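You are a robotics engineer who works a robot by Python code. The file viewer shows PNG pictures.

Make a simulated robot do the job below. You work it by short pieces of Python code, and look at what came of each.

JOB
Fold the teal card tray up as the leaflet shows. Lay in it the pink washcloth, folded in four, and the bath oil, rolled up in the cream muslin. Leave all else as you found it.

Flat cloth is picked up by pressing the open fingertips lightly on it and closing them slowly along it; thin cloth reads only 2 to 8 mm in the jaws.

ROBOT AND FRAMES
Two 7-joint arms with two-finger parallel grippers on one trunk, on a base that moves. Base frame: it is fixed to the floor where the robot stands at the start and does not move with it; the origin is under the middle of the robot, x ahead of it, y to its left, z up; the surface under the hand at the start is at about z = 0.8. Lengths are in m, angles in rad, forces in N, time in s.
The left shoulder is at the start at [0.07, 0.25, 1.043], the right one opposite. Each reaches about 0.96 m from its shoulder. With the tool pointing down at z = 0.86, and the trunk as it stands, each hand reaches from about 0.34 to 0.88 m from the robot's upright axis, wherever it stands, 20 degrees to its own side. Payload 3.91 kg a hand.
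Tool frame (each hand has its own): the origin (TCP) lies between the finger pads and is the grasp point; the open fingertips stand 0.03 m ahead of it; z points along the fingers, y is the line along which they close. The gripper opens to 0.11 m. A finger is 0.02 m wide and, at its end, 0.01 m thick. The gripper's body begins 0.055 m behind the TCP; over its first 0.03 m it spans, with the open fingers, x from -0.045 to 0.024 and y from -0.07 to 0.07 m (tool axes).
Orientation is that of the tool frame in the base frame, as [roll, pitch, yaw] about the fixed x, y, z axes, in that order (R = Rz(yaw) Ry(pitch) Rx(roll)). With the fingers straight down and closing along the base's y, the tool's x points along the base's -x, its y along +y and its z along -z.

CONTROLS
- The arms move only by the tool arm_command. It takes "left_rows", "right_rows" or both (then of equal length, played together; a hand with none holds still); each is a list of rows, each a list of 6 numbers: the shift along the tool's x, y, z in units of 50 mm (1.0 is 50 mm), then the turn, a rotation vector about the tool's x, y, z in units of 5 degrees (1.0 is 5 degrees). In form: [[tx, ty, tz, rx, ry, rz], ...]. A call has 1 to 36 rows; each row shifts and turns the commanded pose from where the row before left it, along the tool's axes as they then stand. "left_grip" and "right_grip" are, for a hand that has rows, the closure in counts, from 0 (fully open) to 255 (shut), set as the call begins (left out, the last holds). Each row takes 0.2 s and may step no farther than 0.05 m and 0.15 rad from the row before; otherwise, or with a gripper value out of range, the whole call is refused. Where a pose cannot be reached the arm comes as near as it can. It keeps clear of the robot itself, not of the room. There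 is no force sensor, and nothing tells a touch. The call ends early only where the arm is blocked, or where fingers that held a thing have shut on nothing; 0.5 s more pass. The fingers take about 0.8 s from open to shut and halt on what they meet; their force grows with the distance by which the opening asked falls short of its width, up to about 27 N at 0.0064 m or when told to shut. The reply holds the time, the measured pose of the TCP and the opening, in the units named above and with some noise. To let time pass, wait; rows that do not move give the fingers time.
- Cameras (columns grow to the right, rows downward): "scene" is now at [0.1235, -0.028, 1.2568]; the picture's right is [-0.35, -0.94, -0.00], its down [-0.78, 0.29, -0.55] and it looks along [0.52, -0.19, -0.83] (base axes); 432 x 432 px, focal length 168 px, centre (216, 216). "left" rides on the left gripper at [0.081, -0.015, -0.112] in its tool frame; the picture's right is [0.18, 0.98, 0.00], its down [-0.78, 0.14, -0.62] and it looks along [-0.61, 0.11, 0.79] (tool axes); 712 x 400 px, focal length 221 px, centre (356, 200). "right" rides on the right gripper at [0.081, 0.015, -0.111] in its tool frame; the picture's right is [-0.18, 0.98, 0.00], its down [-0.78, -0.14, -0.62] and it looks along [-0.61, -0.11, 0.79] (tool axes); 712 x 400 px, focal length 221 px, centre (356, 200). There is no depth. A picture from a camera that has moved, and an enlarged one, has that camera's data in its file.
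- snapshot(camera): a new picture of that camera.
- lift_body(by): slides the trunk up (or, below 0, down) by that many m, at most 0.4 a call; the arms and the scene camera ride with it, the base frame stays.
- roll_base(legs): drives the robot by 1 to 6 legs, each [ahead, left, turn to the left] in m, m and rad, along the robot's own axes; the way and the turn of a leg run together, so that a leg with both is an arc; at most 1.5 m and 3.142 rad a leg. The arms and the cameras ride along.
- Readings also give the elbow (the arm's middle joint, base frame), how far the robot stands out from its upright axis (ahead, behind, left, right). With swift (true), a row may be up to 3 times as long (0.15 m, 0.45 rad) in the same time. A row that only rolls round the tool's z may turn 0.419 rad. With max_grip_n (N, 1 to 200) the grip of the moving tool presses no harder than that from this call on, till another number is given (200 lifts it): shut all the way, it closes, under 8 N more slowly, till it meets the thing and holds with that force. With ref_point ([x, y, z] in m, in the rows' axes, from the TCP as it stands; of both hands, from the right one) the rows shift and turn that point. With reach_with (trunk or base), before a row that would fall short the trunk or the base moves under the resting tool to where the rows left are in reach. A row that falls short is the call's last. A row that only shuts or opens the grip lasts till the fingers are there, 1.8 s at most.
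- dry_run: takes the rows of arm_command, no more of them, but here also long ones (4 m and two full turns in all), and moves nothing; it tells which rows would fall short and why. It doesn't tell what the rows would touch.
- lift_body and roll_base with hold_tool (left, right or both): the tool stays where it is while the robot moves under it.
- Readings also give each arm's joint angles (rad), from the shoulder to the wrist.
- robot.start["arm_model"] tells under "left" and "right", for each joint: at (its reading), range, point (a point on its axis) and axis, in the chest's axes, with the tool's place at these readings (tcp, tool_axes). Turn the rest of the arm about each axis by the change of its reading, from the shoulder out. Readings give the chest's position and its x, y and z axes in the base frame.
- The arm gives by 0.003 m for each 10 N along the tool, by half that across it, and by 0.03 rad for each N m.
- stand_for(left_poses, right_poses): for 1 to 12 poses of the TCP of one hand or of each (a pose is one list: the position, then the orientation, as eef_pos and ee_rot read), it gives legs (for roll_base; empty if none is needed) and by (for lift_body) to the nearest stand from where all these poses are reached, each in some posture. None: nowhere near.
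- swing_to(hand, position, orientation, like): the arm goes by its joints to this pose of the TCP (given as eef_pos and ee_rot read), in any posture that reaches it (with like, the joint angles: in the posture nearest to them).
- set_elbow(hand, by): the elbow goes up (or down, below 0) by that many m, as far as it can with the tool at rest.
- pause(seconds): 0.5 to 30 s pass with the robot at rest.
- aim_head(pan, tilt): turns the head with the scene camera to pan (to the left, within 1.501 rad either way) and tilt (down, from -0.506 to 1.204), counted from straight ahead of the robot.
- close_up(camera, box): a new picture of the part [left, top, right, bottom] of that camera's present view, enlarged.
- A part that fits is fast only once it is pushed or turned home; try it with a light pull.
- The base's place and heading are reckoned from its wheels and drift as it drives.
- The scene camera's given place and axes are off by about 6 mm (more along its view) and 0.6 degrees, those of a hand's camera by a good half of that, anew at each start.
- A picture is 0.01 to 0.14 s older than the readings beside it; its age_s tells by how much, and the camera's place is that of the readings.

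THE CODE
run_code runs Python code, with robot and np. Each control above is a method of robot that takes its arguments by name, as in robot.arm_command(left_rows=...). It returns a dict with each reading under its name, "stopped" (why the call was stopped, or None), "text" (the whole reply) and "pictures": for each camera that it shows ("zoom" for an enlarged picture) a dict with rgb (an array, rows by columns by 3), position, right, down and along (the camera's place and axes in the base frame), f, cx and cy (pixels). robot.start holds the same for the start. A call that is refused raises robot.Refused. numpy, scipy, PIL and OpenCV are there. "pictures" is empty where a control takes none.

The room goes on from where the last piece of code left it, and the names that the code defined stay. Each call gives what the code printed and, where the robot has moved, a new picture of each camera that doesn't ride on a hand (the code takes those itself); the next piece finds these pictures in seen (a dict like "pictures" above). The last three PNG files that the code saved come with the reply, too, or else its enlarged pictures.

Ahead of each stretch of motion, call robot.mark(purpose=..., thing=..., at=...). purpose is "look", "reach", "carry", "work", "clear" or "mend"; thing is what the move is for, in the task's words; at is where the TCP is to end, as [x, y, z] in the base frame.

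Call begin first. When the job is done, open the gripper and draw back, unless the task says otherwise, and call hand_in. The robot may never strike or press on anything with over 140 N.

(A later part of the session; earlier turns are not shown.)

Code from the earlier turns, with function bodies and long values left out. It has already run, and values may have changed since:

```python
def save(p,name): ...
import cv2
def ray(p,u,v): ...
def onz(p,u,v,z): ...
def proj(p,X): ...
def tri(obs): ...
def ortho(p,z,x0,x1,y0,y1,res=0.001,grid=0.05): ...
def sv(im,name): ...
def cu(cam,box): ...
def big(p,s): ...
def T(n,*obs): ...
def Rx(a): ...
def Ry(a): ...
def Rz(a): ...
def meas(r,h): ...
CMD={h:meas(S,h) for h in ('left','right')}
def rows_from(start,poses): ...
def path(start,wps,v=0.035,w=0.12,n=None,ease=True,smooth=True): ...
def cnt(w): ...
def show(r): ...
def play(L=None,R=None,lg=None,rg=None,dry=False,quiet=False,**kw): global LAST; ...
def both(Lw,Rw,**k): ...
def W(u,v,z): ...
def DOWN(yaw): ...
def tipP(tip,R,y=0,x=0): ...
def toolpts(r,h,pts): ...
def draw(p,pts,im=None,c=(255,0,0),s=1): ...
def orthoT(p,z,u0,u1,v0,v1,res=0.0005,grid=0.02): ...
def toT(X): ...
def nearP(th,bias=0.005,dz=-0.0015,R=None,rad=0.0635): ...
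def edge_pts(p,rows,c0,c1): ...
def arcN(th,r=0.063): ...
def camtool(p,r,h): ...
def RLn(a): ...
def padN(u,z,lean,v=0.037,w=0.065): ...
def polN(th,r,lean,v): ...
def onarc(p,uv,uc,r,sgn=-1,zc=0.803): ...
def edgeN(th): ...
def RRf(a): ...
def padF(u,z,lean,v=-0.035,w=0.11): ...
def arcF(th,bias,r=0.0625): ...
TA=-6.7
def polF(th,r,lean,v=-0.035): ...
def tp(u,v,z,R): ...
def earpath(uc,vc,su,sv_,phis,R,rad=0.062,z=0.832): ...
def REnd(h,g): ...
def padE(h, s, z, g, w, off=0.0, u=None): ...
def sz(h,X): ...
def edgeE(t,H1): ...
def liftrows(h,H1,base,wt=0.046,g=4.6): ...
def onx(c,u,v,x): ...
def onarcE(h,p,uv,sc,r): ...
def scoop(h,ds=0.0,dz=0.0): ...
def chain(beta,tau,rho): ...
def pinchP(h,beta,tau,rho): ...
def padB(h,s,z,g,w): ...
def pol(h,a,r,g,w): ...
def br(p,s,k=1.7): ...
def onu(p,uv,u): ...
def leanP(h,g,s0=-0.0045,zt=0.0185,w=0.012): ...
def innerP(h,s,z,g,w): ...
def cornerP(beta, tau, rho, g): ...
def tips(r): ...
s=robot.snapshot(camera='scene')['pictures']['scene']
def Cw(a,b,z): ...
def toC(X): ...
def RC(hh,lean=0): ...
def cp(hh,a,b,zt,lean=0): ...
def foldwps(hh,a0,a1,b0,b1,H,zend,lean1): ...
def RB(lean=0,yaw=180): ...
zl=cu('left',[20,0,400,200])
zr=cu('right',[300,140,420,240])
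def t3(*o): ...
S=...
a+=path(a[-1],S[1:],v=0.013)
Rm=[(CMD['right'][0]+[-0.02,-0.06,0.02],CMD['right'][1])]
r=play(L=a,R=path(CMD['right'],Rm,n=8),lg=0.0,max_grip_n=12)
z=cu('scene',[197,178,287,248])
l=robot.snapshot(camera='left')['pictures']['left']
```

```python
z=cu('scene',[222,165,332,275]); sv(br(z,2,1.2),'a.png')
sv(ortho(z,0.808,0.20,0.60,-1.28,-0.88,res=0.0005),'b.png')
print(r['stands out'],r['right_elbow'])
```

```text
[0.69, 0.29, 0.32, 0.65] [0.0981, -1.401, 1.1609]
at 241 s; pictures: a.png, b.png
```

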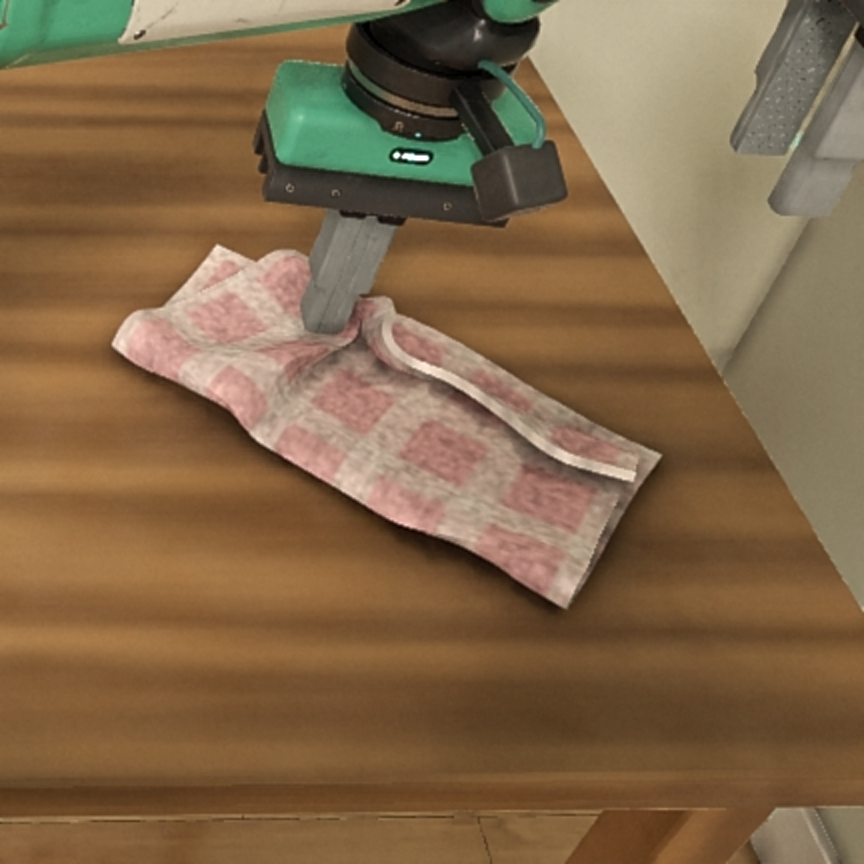

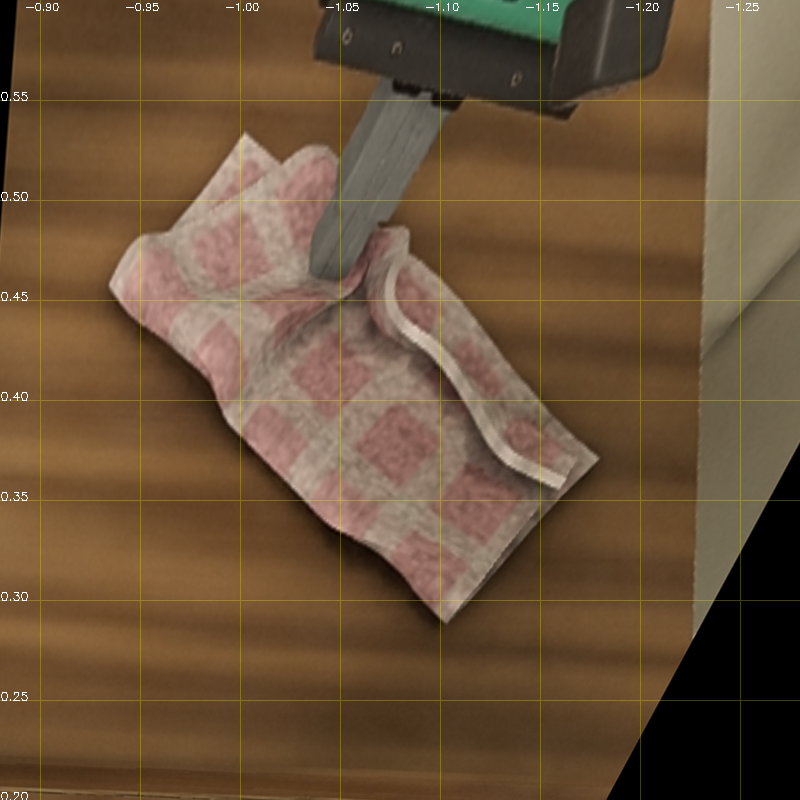

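```python
CC=np.array([0.373,-1.019,0]); CA=-44.0
up=(CMD['left'][0]+[0,0.012,0.05],CMD['left'][1])
hl=cp('left',0.07,0.135,0.885); hr=cp('right',0.07,-0.125,0.885)
Lw=[(CMD['left'][0]+[0,0.008,0.012],CMD['left'][1]),up,(0.5*(up[0]+hl[0])+[0,0,0.012],DOWN(115)),hl]
Rw=[(CMD['right'][0]+[-0.02,0,0],DOWN(255)),hr]
a,b=both(Lw,Rw,v=0.025,w=0.14)
q=play(L=a,R=b,dry=True)
if 'every row' in q['text']:
    robot.mark(purpose='mend',thing='hem of the pink washcloth',at=[float(x) for x in hl[0]])
    r=play(L=a,R=b)
    z=cu('scene',[222,165,332,275]); sv(br(z,2,1.2),'a.png')
    zl=cu('left',[230,80,510,260]); zr=cu('right',[202,80,482,260]); sv(np.vstack([br(zl,1.3,1.2),br(zr,1.3,1.5)]),'b.png')
```

```text
20 rows: every row is in reach
left pos [ 0.5176 -0.9688  0.9157] err mm [0.5 1.7 0.7] rot [-0.2  0.1 -0.3] w 0.0
right pos [ 0.3366 -1.1559  0.9152] err mm [0.1 1.6 0.2] rot [ 0.1 -0.   0.2] w 0.0307
at 245 s; pictures: scene, a.png, b.png
```

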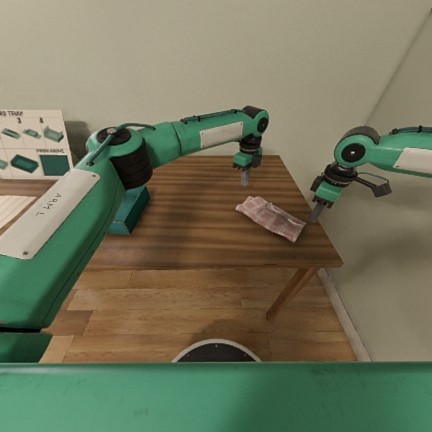

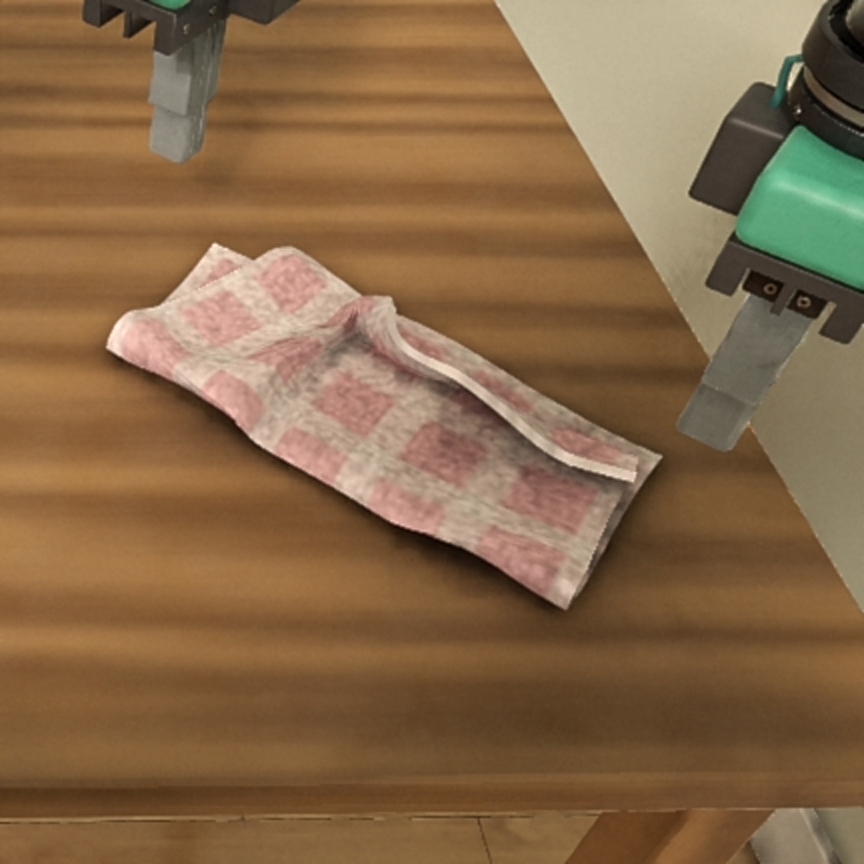

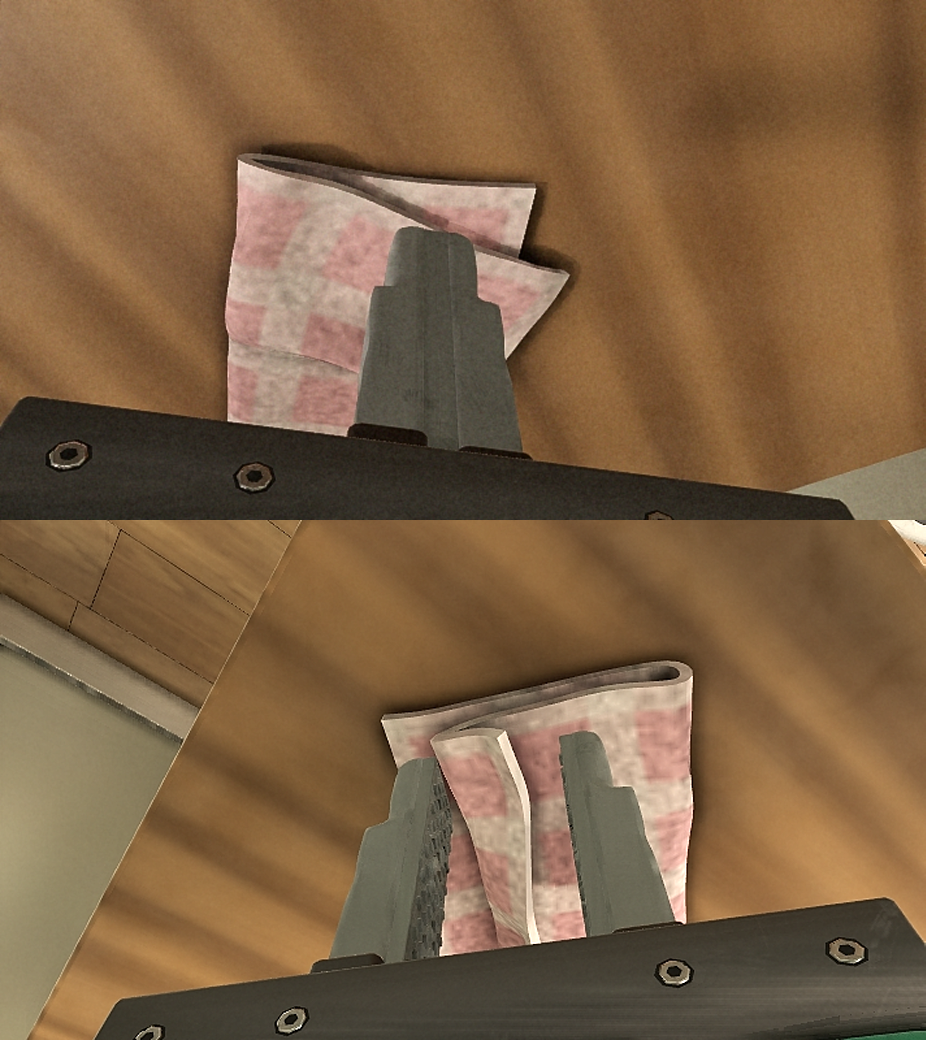

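```python
def t3(*o):
    X,e=tri(list(o)); print(np.round(toC(X),4),[x.tolist() for x in e]); return toC(X)
def o3(p,u,v,zz): print(np.round(toC(onz(p,u,v,zz)),4))
print('hem corner R'); t3((z,635/2,474/2),(zr,502/1.3,(734-520)/1.3))
print('crease R'); t3((z,637/2,456/2),(zr,432/1.3,(740-520)/1.3))
print('bottom FR'); t3((z,661/2,456/2),(zr,383/1.3,(718-520)/1.3)); o3(zr,383/1.3,(718-520)/1.3,0.804); o3(z,661/2,456/2,0.804)
print('fold R'); o3(zr,691/1.3,(676-520)/1.3,0.808); o3(z,568/2,607/2,0.808)
print('bottom FL'); o3(zl,535/1.3,186/1.3,0.804); o3(z,214/2,243/2,0.804)
print('top FL'); o3(zl,569/1.3,273/1.3,0.804); o3(z,292/2,248/2,0.806)
print('fold L'); o3(zl,238/1.3,158/1.3,0.81); o3(z,108/2,345/2,0.808)
print('wrinkle'); o3(z,375/2,305/2,0.828); o3(z,300/2,355/2,0.818)
for u,v in [(570,460),(500,405),(450,372),(405,345)]: o3(z,u/2,v/2,0.828)
```

```text
hem corner R
[ 0.0712 -0.1101  0.828 ] [[-1.7, -2.9], [1.3, -6.5]]
crease R
[ 0.0979 -0.1057  0.8143] [[-1.6, -3.0], [1.3, -6.4]]
bottom FR
[ 0.1156 -0.1135  0.8051] [[-1.7, -3.0], [1.2, -6.5]]
[ 0.1175 -0.1098  0.804 ]
[ 0.1142 -0.1161  0.804 ]
fold R
[ 0.0039 -0.1077  0.808 ]
[-6.000e-04 -1.189e-01  8.080e-01]
bottom FL
[0.113  0.1283 0.804 ]
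[0.1089 0.1289 0.804 ]
top FL
[0.1372 0.0943 0.804 ]
[0.1311 0.0932 0.806 ]
fold L
[0.0057 0.1228 0.81  ]
[0.001  0.1219 0.808 ]
wrinkle
[0.0936 0.0278 0.828 ]
[0.0481 0.0412 0.818 ]
[ 0.0579 -0.0877  0.828 ]
[ 0.0694 -0.0495  0.828 ]
[ 0.0743 -0.0222  0.828 ]
[0.0771 0.0027 0.828 ]
at 245 s; pictures: none, as the robot has not moved
```

```python
def RL(lb=0,la=0): return Rz(CA)@Rx(-lb)@Ry(la)@DOWN(90)
d0=cp('right',0.039,-0.066,0.8062,-4)
Rw=[cp('right',0.041,-0.075,0.85,-3),cp('right',0.039,-0.066,0.822,-4),d0]
Lw=[tipP(Cw(0.118,0.085,0.84),RL(10))]
a,b=both(Lw,Rw,v=0.016)
q=play(L=a,R=b,dry=True)
if 'every row' in q['text']:
    robot.mark(purpose='mend',thing='hem of the pink washcloth',at=[float(x) for x in d0[0]])
    r=play(L=a,R=b,rg=0.0,max_grip_n=20)
    zr=cu('right',[202,80,482,260]); zl=cu('left',[230,80,510,260]); sv(np.vstack([br(zl,1.3,1.2),br(zr,1.3,1.5)]),'b.png')
```

```text
9 rows: every row is in reach
left pos [ 0.5208 -1.0343  0.8701] err mm [0.3 1.8 0.6] rot [ 0.1 -0.2  0. ] w 0.0
right pos [ 0.3541 -1.0909  0.8379] err mm [0.4 1.2 1.8] rot [ 0.1 -0.2  0.2] w 0.0
at 248 s; pictures: scene, b.png
```

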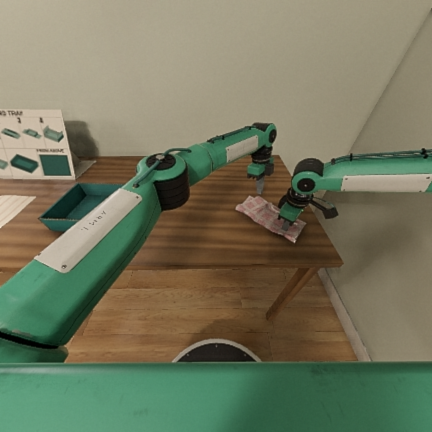

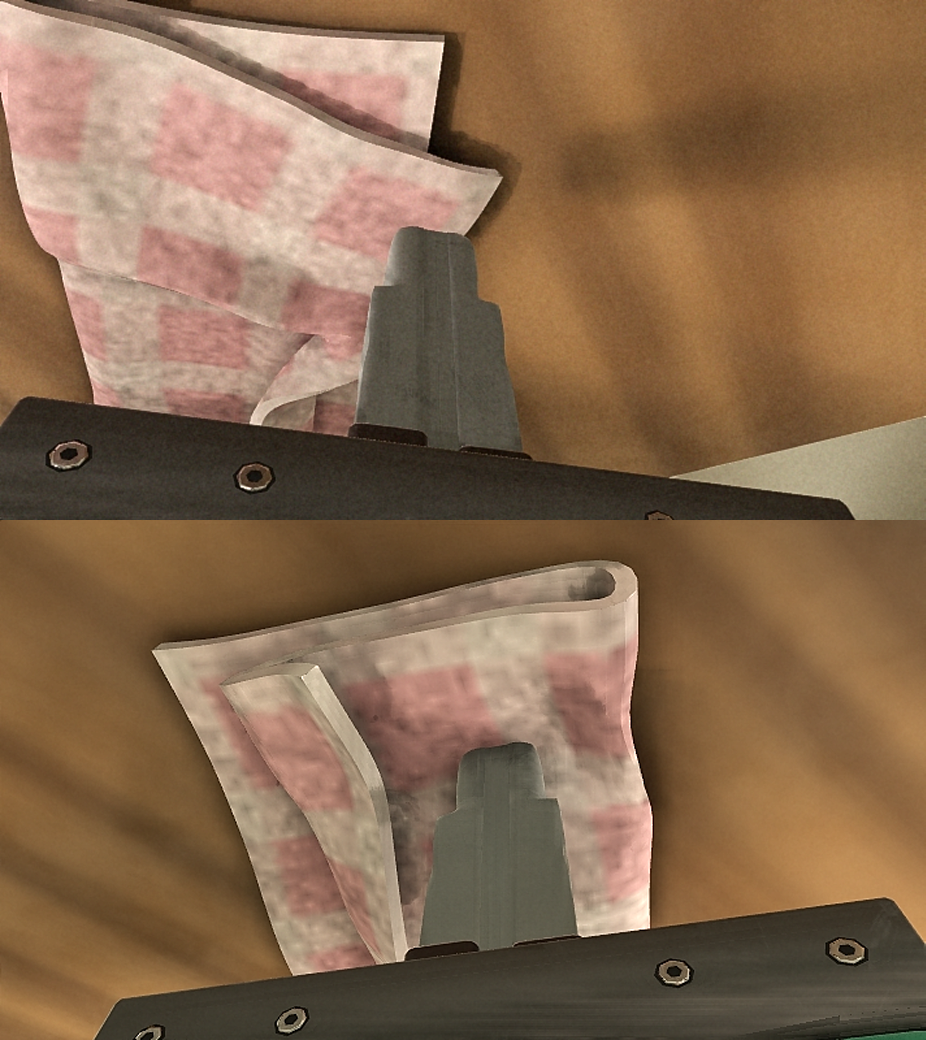

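```python
def rearP(hh,a,b,zt,lean,w):
    R=RC(hh,lean); sg=-1 if hh=='left' else 1
    return tipP(Cw(a,b,zt),R,y=sg*w/2)
Rw=[rearP('right',0.039,-0.066,0.8057,-3.5,0.045),rearP('right',0.039,-0.066,0.8057,-2,0.078),rearP('right',0.039,-0.066,0.8057,-1,0.080)]
robot.mark(purpose='mend',thing='hem of the pink washcloth',at=[float(x) for x in Rw[-1][0]])
r=play(R=Rw,rg=0.08)
zr=cu('right',[202,80,482,260]); zl=cu('left',[230,80,510,260]); sv(np.vstack([br(zl,1.3,1.2),br(zr,1.3,1.5)]),'b.png')
z=cu('scene',[222,165,332,275]); sv(br(z,2,1.2),'a.png')
```

```text
left pos [ 0.5207 -1.0345  0.8706] err mm [0.2 1.6 1.1] rot [ 0.1 -0.2  0. ] w 0.0
right pos [ 0.3837 -1.1201  0.8381] err mm [0.1 0.9 1.7] rot [ 0.2 -0.  -0.1] w 0.0793
at 249 s; pictures: scene, b.png, a.png
```

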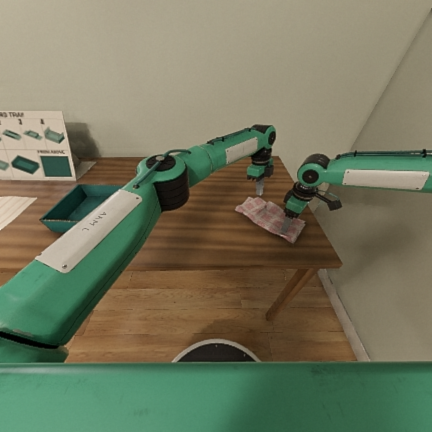

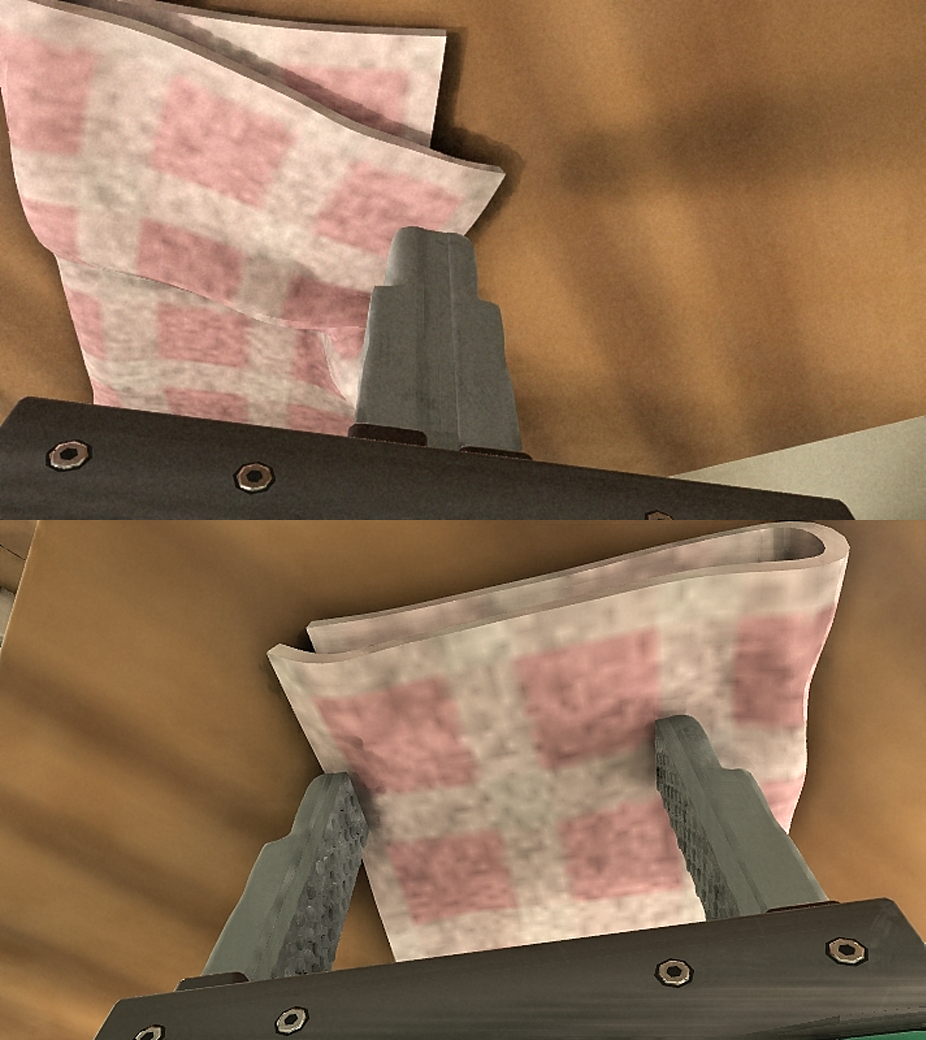

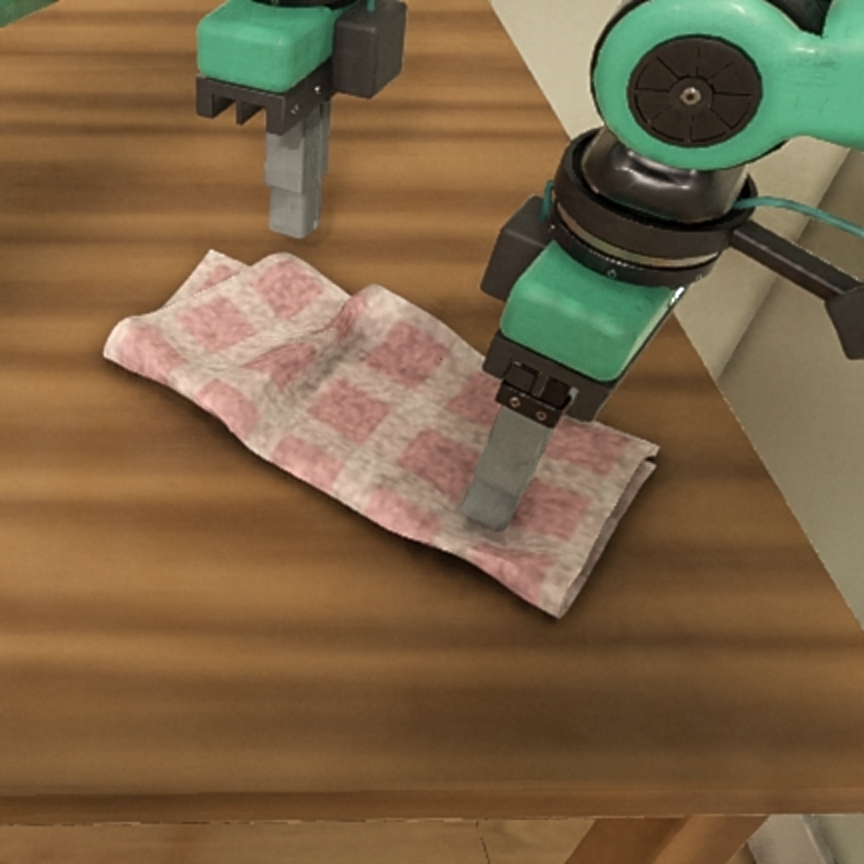

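```python
o3(zl,504/1.3,169/1.3,0.805); o3(zl,447/1.3,32/1.3,0.804); o3(zr,268/1.3,(650-520)/1.3,0.811); o3(zr,309/1.3,(624-520)/1.3,0.804); o3(zr,848/1.3,(548-520)/1.3,0.808)
Rw=[rearP('right',0.039,-0.066,0.8057,-3.5,0.08)]
Rw2=[rearP('right',0.039,-0.066,0.8057,-3.5,0.064),rearP('right',0.039,-0.066,0.8052,-1.5,0.064),rearP('right',0.039,-0.066,0.8042,0.3,0.064)]
d0=tipP(Cw(0.114,0.076,0.8058),RL(4))
Lw=path(CMD['left'],[tipP(Cw(0.114,0.076,0.815),RL(5)),d0],n=5)
robot.mark(purpose='mend',thing='wrinkle in the pink washcloth',at=[float(x) for x in d0[0]])
r=play(L=Lw[:1],R=Rw,quiet=True)
r=play(L=Lw[1:],R=Rw2,rg=0.064)
zr=cu('right',[202,80,482,260]); zl=cu('left',[200,40,520,250]); sv(np.vstack([br(zl,1.3,1.2),br(zr,1.3,1.5)]),'b.png')
```

```text
[0.1381 0.0951 0.805 ]
[0.1143 0.1289 0.804 ]
[ 0.1235 -0.1068  0.811 ]
[ 0.115  -0.1087  0.804 ]
[-1.000e-04 -1.048e-01  8.080e-01]
left pos [ 0.5093 -1.0399  0.8382] err mm [0.  2.1 2.5] rot [ 0.1 -0.1  0. ] w 0.0
right pos [ 0.3783 -1.1146  0.8373] err mm [-0.   1.3  3.3] rot [ 0.2 -0.1 -0. ] w 0.0622
at 251 s; pictures: scene, b.png
```

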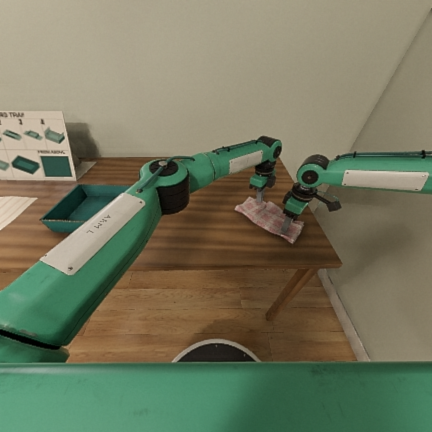

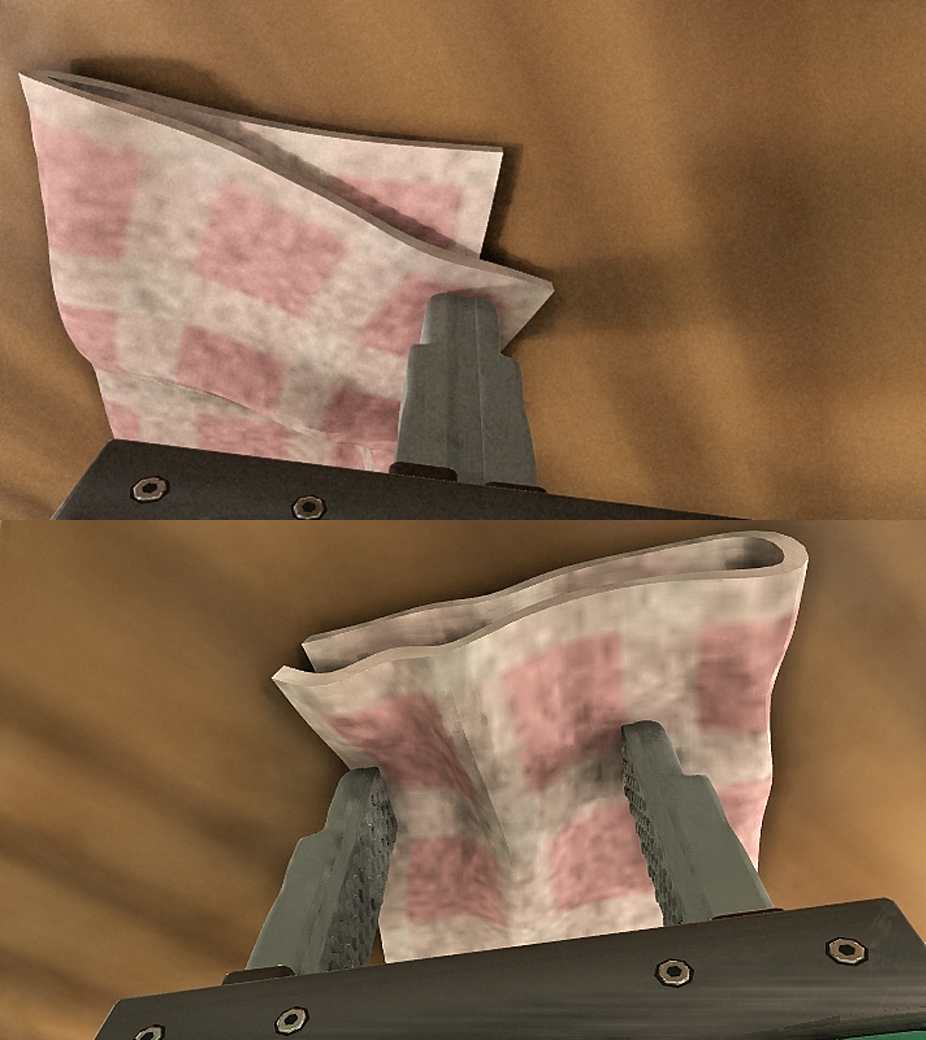

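```python
Lw=[tipP(Cw(0.113,0.086,0.8066),Rz(3)@RL(4)),tipP(Cw(0.106,0.109,0.8066),Rz(11)@RL(4))]
robot.mark(purpose='mend',thing='wrinkle in the pink washcloth',at=[float(x) for x in Lw[-1][0]])
r=play(L=path(CMD['left'],Lw,n=5))
zr=cu('right',[202,80,482,260]); zl=cu('left',[200,40,520,250]); sv(np.vstack([br(zl,1.3,1.2),br(zr,1.3,1.5)]),'b.png')
z=cu('scene',[222,165,332,275]); sv(br(z,2,1.2),'a.png')
```

```text
left pos [ 0.5252 -1.0114  0.8386] err mm [-0.9  1.1  2.1] rot [-0.2 -0.1  0. ] w 0.0
right pos [ 0.3786 -1.1143  0.8372] err mm [0.3 1.6 3.2] rot [ 0.3 -0.1  0.1] w 0.0622
at 253 s; pictures: scene, b.png, a.png
```

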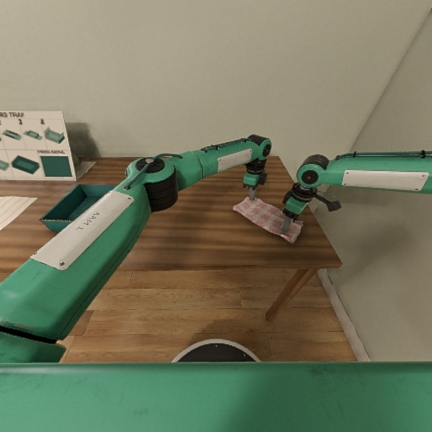

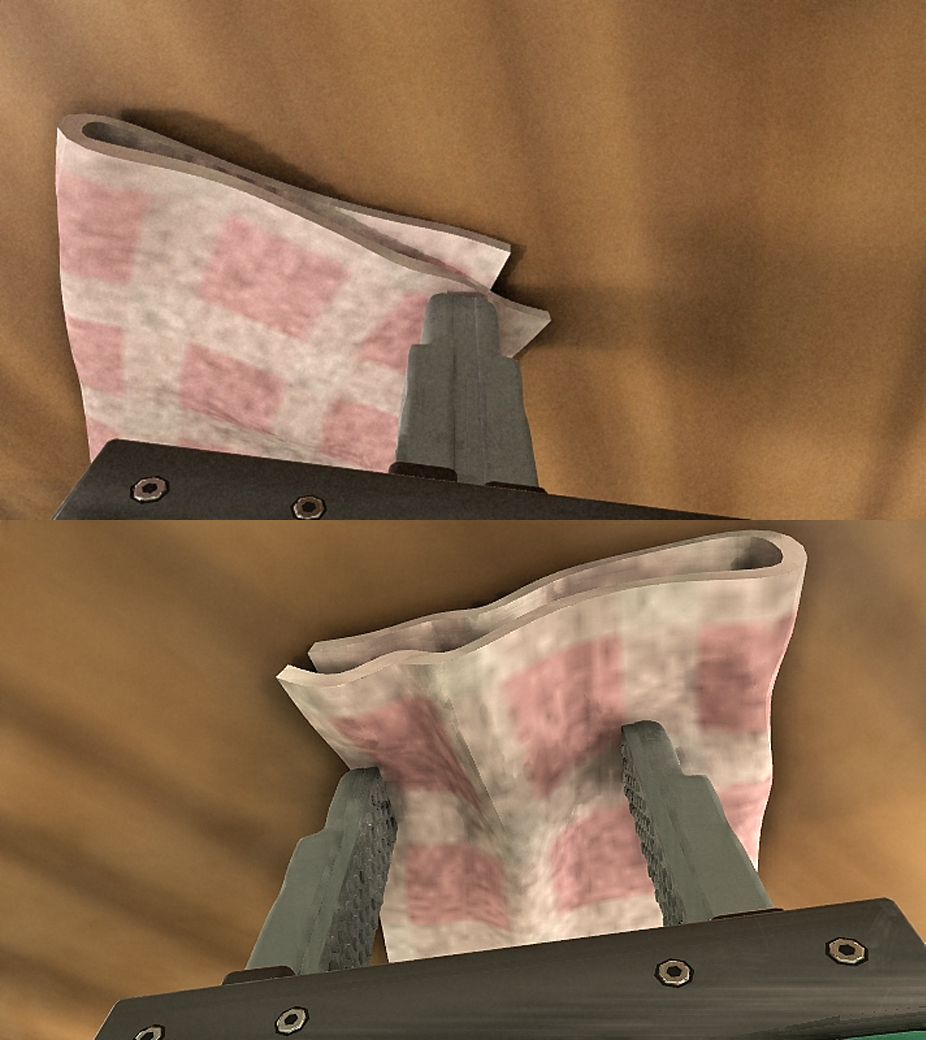

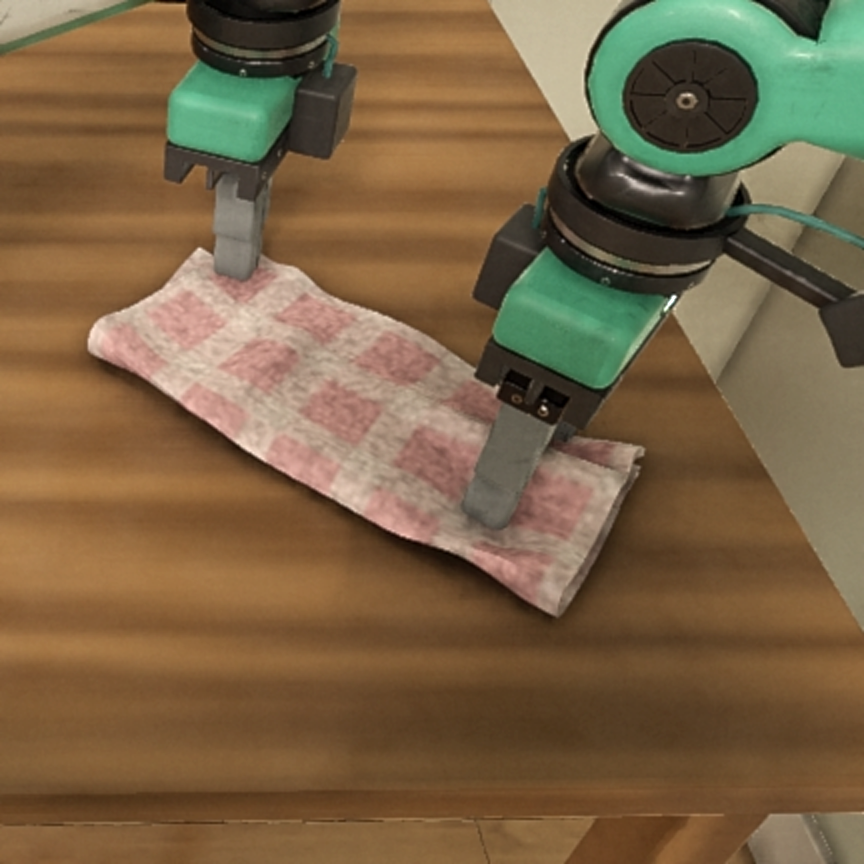

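```python
Rw=[rearP('right',0.039,-0.066,0.8056,-1,0.078)]*2
park=(np.array([0.29,-1.21,0.97]),DOWN(255))
R2=path(Rw[-1],[(Rw[-1][0]+[0,0,0.04],Rw[-1][1]),park],v=0.03)
hov=tipP(Cw(0.058,0.012,0.86),RB(0))
L2=path(CMD['left'],[(CMD['left'][0]+[0,0,0.035],CMD['left'][1]),(0.5*(CMD['left'][0]+hov[0])+[0,0.01,0.04],DOWN(92)),hov],v=0.025,w=0.14)
robot.mark(purpose='mend',thing='ridge in the pink washcloth',at=[float(x) for x in Rw[-1][0]])
r=play(R=Rw,rg=0.079,quiet=True)
robot.mark(purpose='reach',thing='middle of the folded pink washcloth',at=[float(x) for x in hov[0]])
r=play(L=L2,R=R2,lg=0.03)
z=cu('scene',[222,165,332,275]); sv(br(z,2,1.2),'a.png')
l=robot.snapshot(camera='left')['pictures']['left']; sv(br(l,1.5,1.2),'b.png')
sv(ortho(l,0.808,0.24,0.60,-1.25,-0.88,res=0.0005),'c.png')
```

```text
left pos [ 0.4229 -1.0487  0.891 ] err mm [-0.2  2.   1. ] rot [0.2 0.1 0. ] w 0.03
right pos [ 0.2893 -1.2094  0.9705] err mm [-0.7  0.6  0.5] rot [ 0.2 -0.3  0.1] w 0.0793
at 256 s; pictures: scene, a.png, b.png, c.png
```

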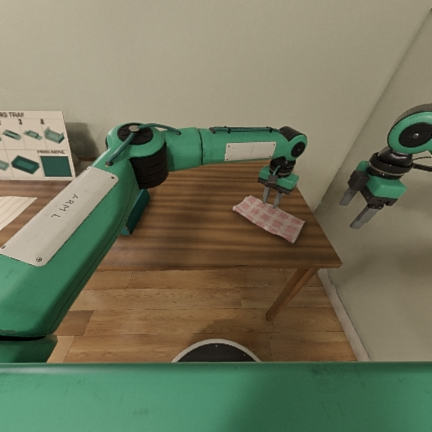

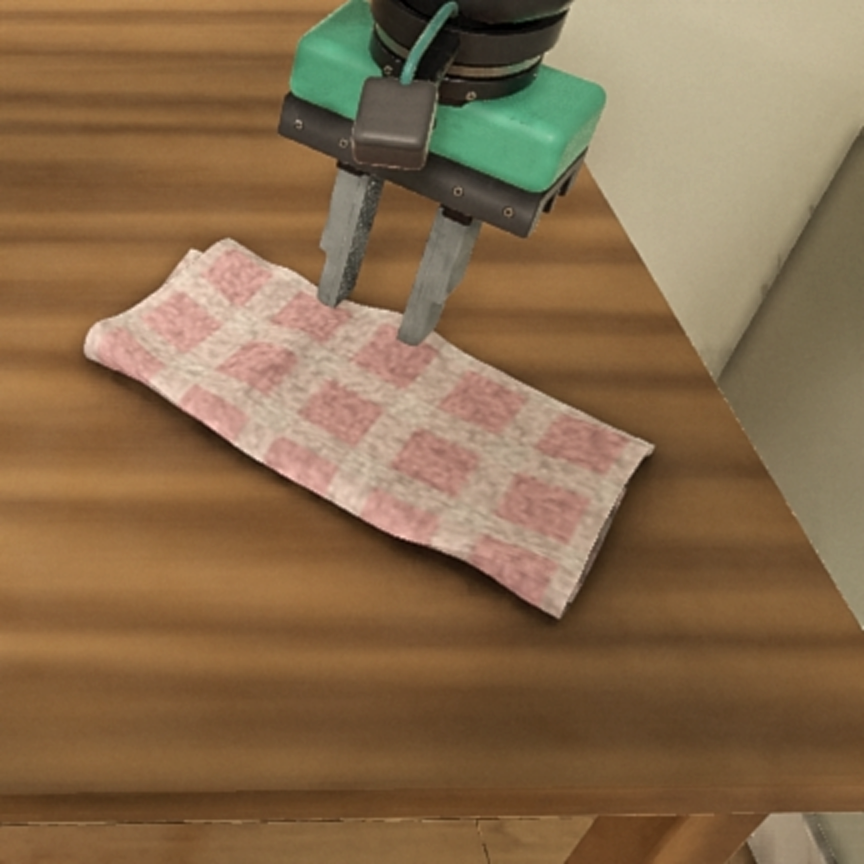

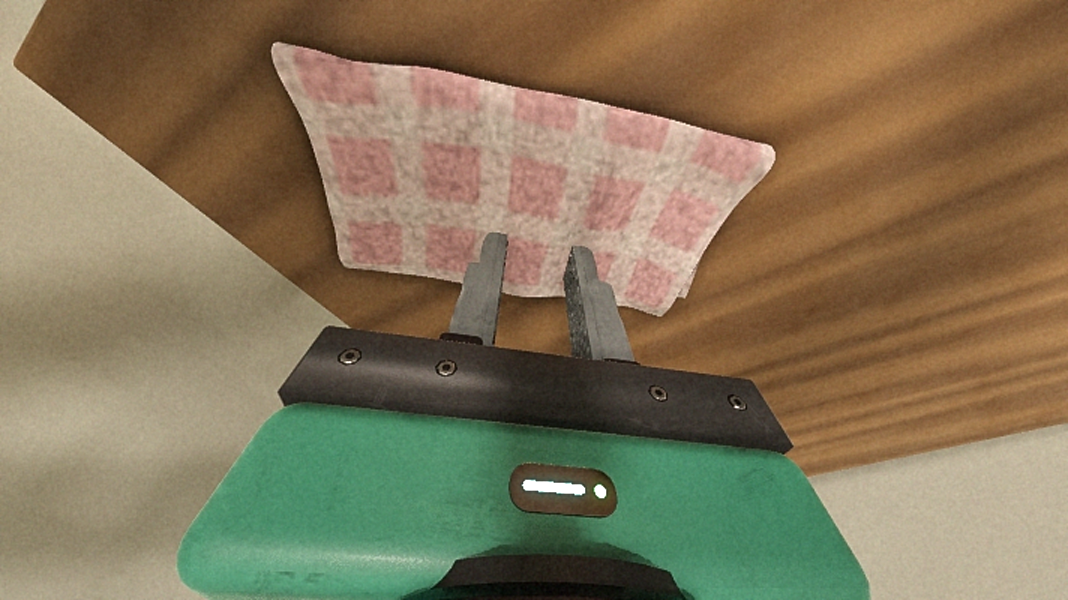

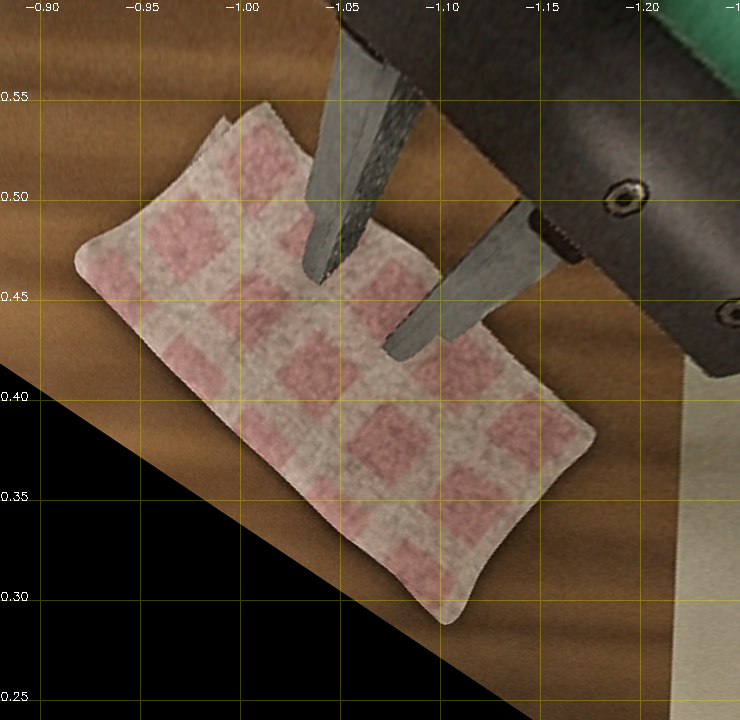

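```python
for P in [(0.467,-0.917),(0.288,-1.103),(0.383,-1.177),(0.548,-1.012),(0.541,-0.992),(0.382,-1.012),(0.413,-1.04),(0.452,-1.077)]: print(np.round(toC([*P,0])[:2],4))
# tray place in the present odometry, from the scene picture taken after the drive
sv(br(s,2,1.3),'a.png')
def tr(p,pts,zz): return np.array([onz(p,u,v,zz) for u,v in pts])
sv(cv2.resize(np.clip(s['rgb'][165:255,30:165]*1.5,0,255).astype(np.uint8),None,fx=7,fy=7,interpolation=cv2.INTER_CUBIC),'b.png')
print(np.round(proj(s,[W(u,v,0.867) for u,v in [(0.106,0.142),(0.106,-0.147),(-0.099,-0.147),(-0.099,0.142)]])-[30,165],1)*7)
```

```text
[-0.0032  0.1387]
[-0.0028 -0.1195]
[ 0.1169 -0.1067]
[0.121  0.1266]
[0.1021 0.1361]
[0.0016 0.0113]
[0.0434 0.0127]
[0.0971 0.0132]
[[340.2 110.6]
 [816.2 130.2]
 [658.  388.5]
 [ 63.7 358.4]]
at 256 s; pictures: a.png, b.png
```

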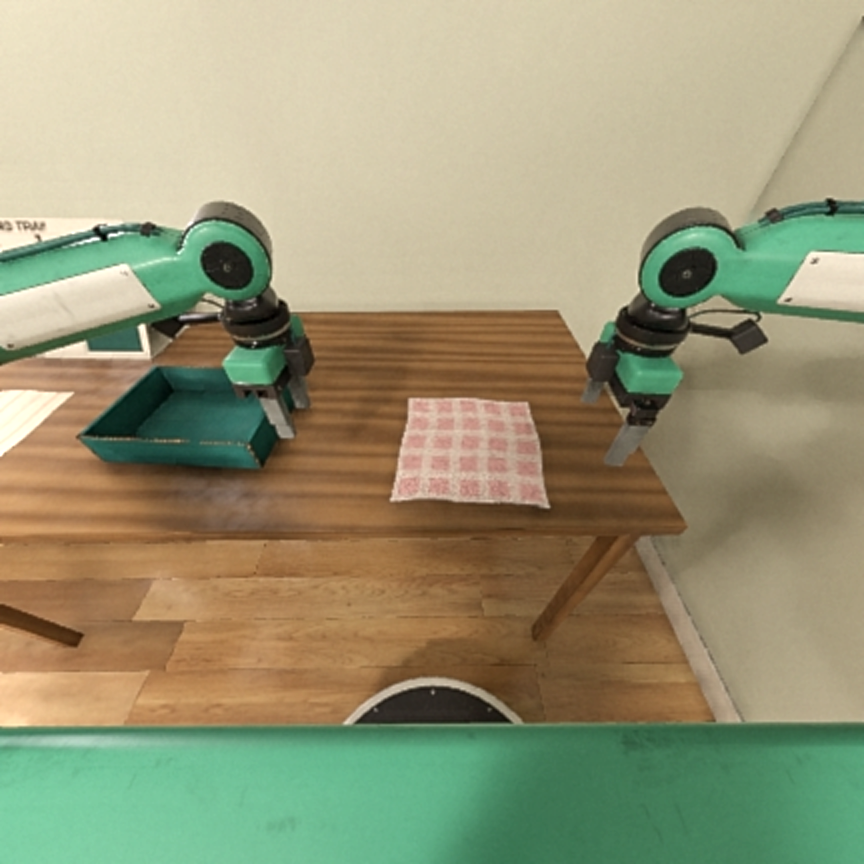

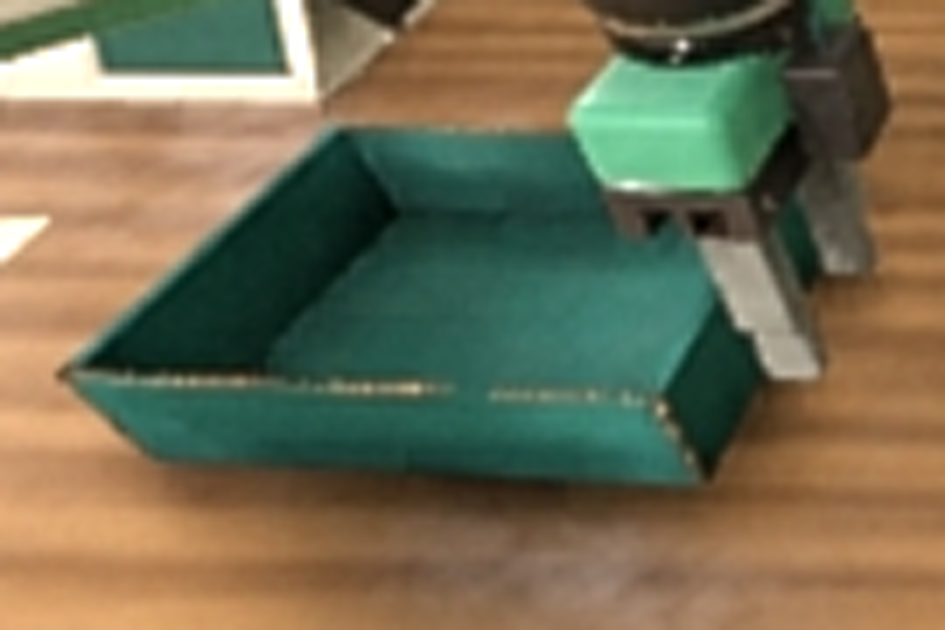

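```python
g=tipP(Cw(0.057,0.0085,0.8056),RB(0))
a=path(CMD['left'],[tipP(Cw(0.057,0.0085,0.817),RB(0)),g],v=0.012)
robot.mark(purpose='reach',thing='middle of the folded pink washcloth',at=[float(x) for x in g[0]])
r=play(L=a,lg=0.08)
robot.mark(purpose='work',thing='pink washcloth, second fold',at=[float(x) for x in g[0]])
r=play(L=[g]*6,lg=0.0,max_grip_n=7)
z=cu('scene',[222,165,332,275]); sv(br(z,2,1.2),'a.png')
l=robot.snapshot(camera='left')['pictures']['left']; sv(br(l,1.5,1.2),'b.png')
```

```text
left pos [ 0.4195 -1.0502  0.8382] err mm [-0.4  2.3  2.6] rot [ 0.1 -0.2  0. ] w 0.08
right pos [ 0.2891 -1.2091  0.9707] err mm [-0.9  0.9  0.7] rot [ 0.1 -0.4  0.1] w 0.0793
left pos [ 0.4198 -1.0505  0.8381] err mm [-0.1  2.   2.5] rot [ 0.1 -0.1  0.1] w 0.02
right pos [ 0.2892 -1.2092  0.9706] err mm [-0.8  0.8  0.6] rot [ 0.2 -0.3  0.1] w 0.0793
at 264 s; pictures: scene, a.png, b.png
```

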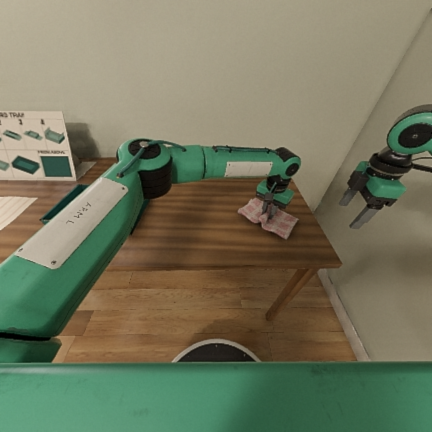

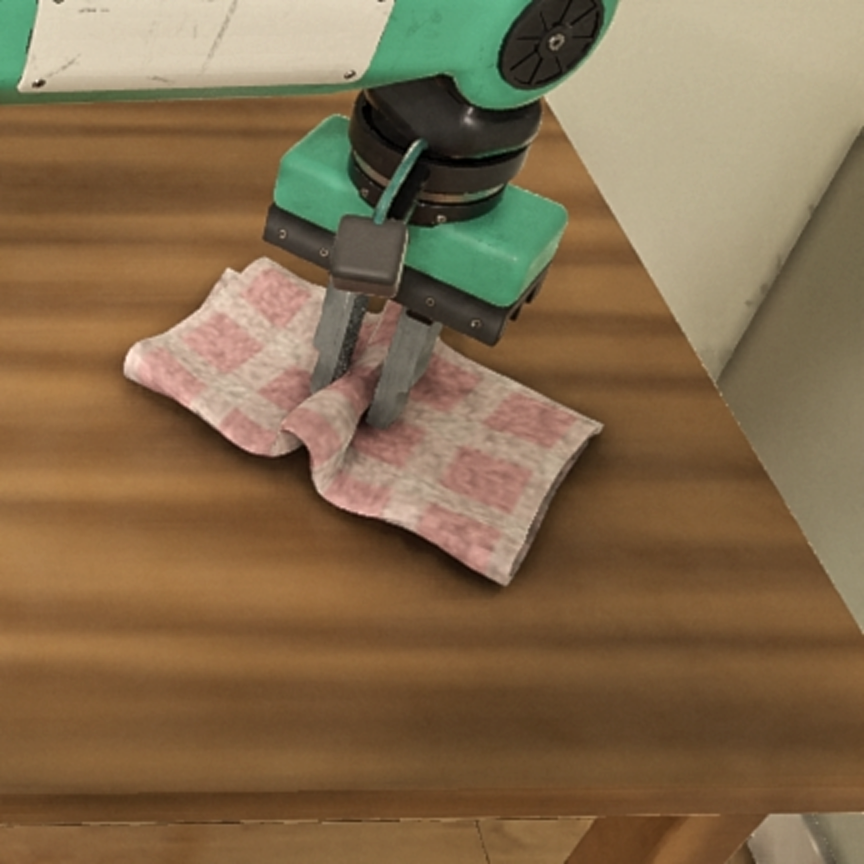

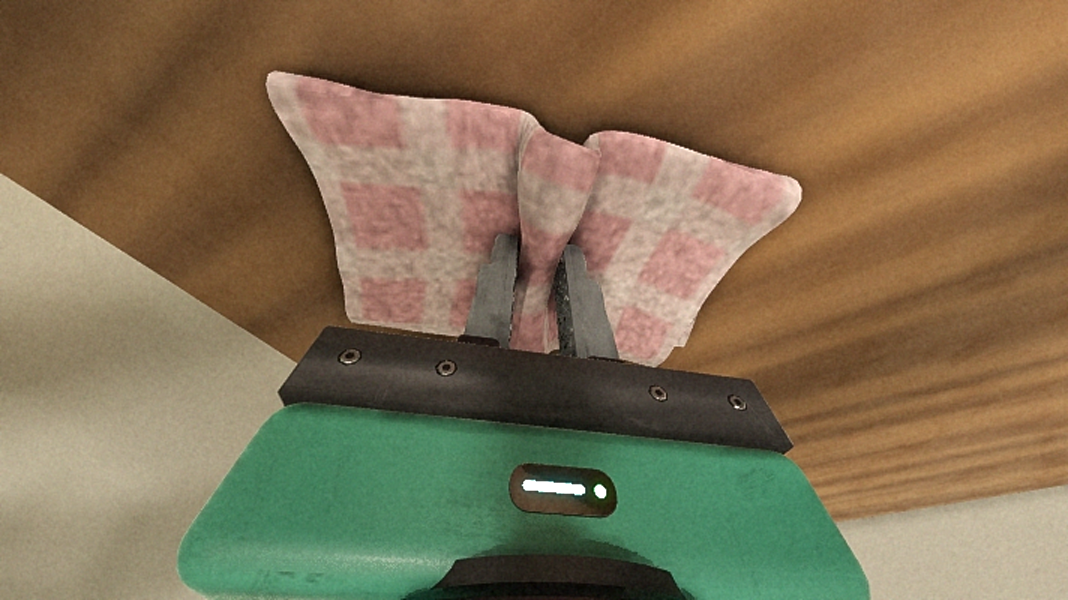

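```python
r=play(L=[g]*3,lg=0.0,max_grip_n=18)
if r['left_width']>0.008:
    wait=tipP(np.array([0.485,-0.70,0.965]),Rz(TA)@Rx(-8)@DOWN(180))
    Lw=[(g[0]+[0,0,0.05],g[1]),(g[0]+[0.002,0.02,0.125],Rz(5)@g[1]),(0.5*(g[0]+wait[0])+[0,0,0.078],Rz(22)@g[1]),wait]
    a=path(CMD['left'],Lw,v=0.028)
    robot.mark(purpose='carry',thing='pink washcloth, folded in four',at=[float(x) for x in wait[0]])
    r=play(L=a)
    s=robot.snapshot(camera='scene')['pictures']['scene']
    c=proj(s,wait[0]-[0,0,0.05])[0]
    z=cu('scene',[int(c[0]-50),int(c[1]-50),int(c[0]+50),int(c[1]+50)]); sv(br(z,2,1.2),'a.png')
    l=robot.snapshot(camera='left')['pictures']['left']; sv(br(l,1.5,1.2),'b.png')
```

```text
left pos [ 0.4201 -1.0504  0.8379] err mm [0.2 2.1 2.3] rot [ 0.1 -0.1  0.1] w 0.0158
right pos [ 0.2892 -1.2091  0.9706] err mm [-0.8  0.9  0.6] rot [ 0.2 -0.3  0.1] w 0.0793
left pos [ 0.4853 -0.6944  0.9956] err mm [-0.2  1.5  0.9] rot [ 0.2 -0.1 -0.3] w 0.0123
right pos [ 0.2898 -1.2086  0.9706] err mm [-0.2  1.4  0.6] rot [ 0.2 -0.3  0.1] w 0.0793
at 270 s; pictures: scene, a.png, b.png
```

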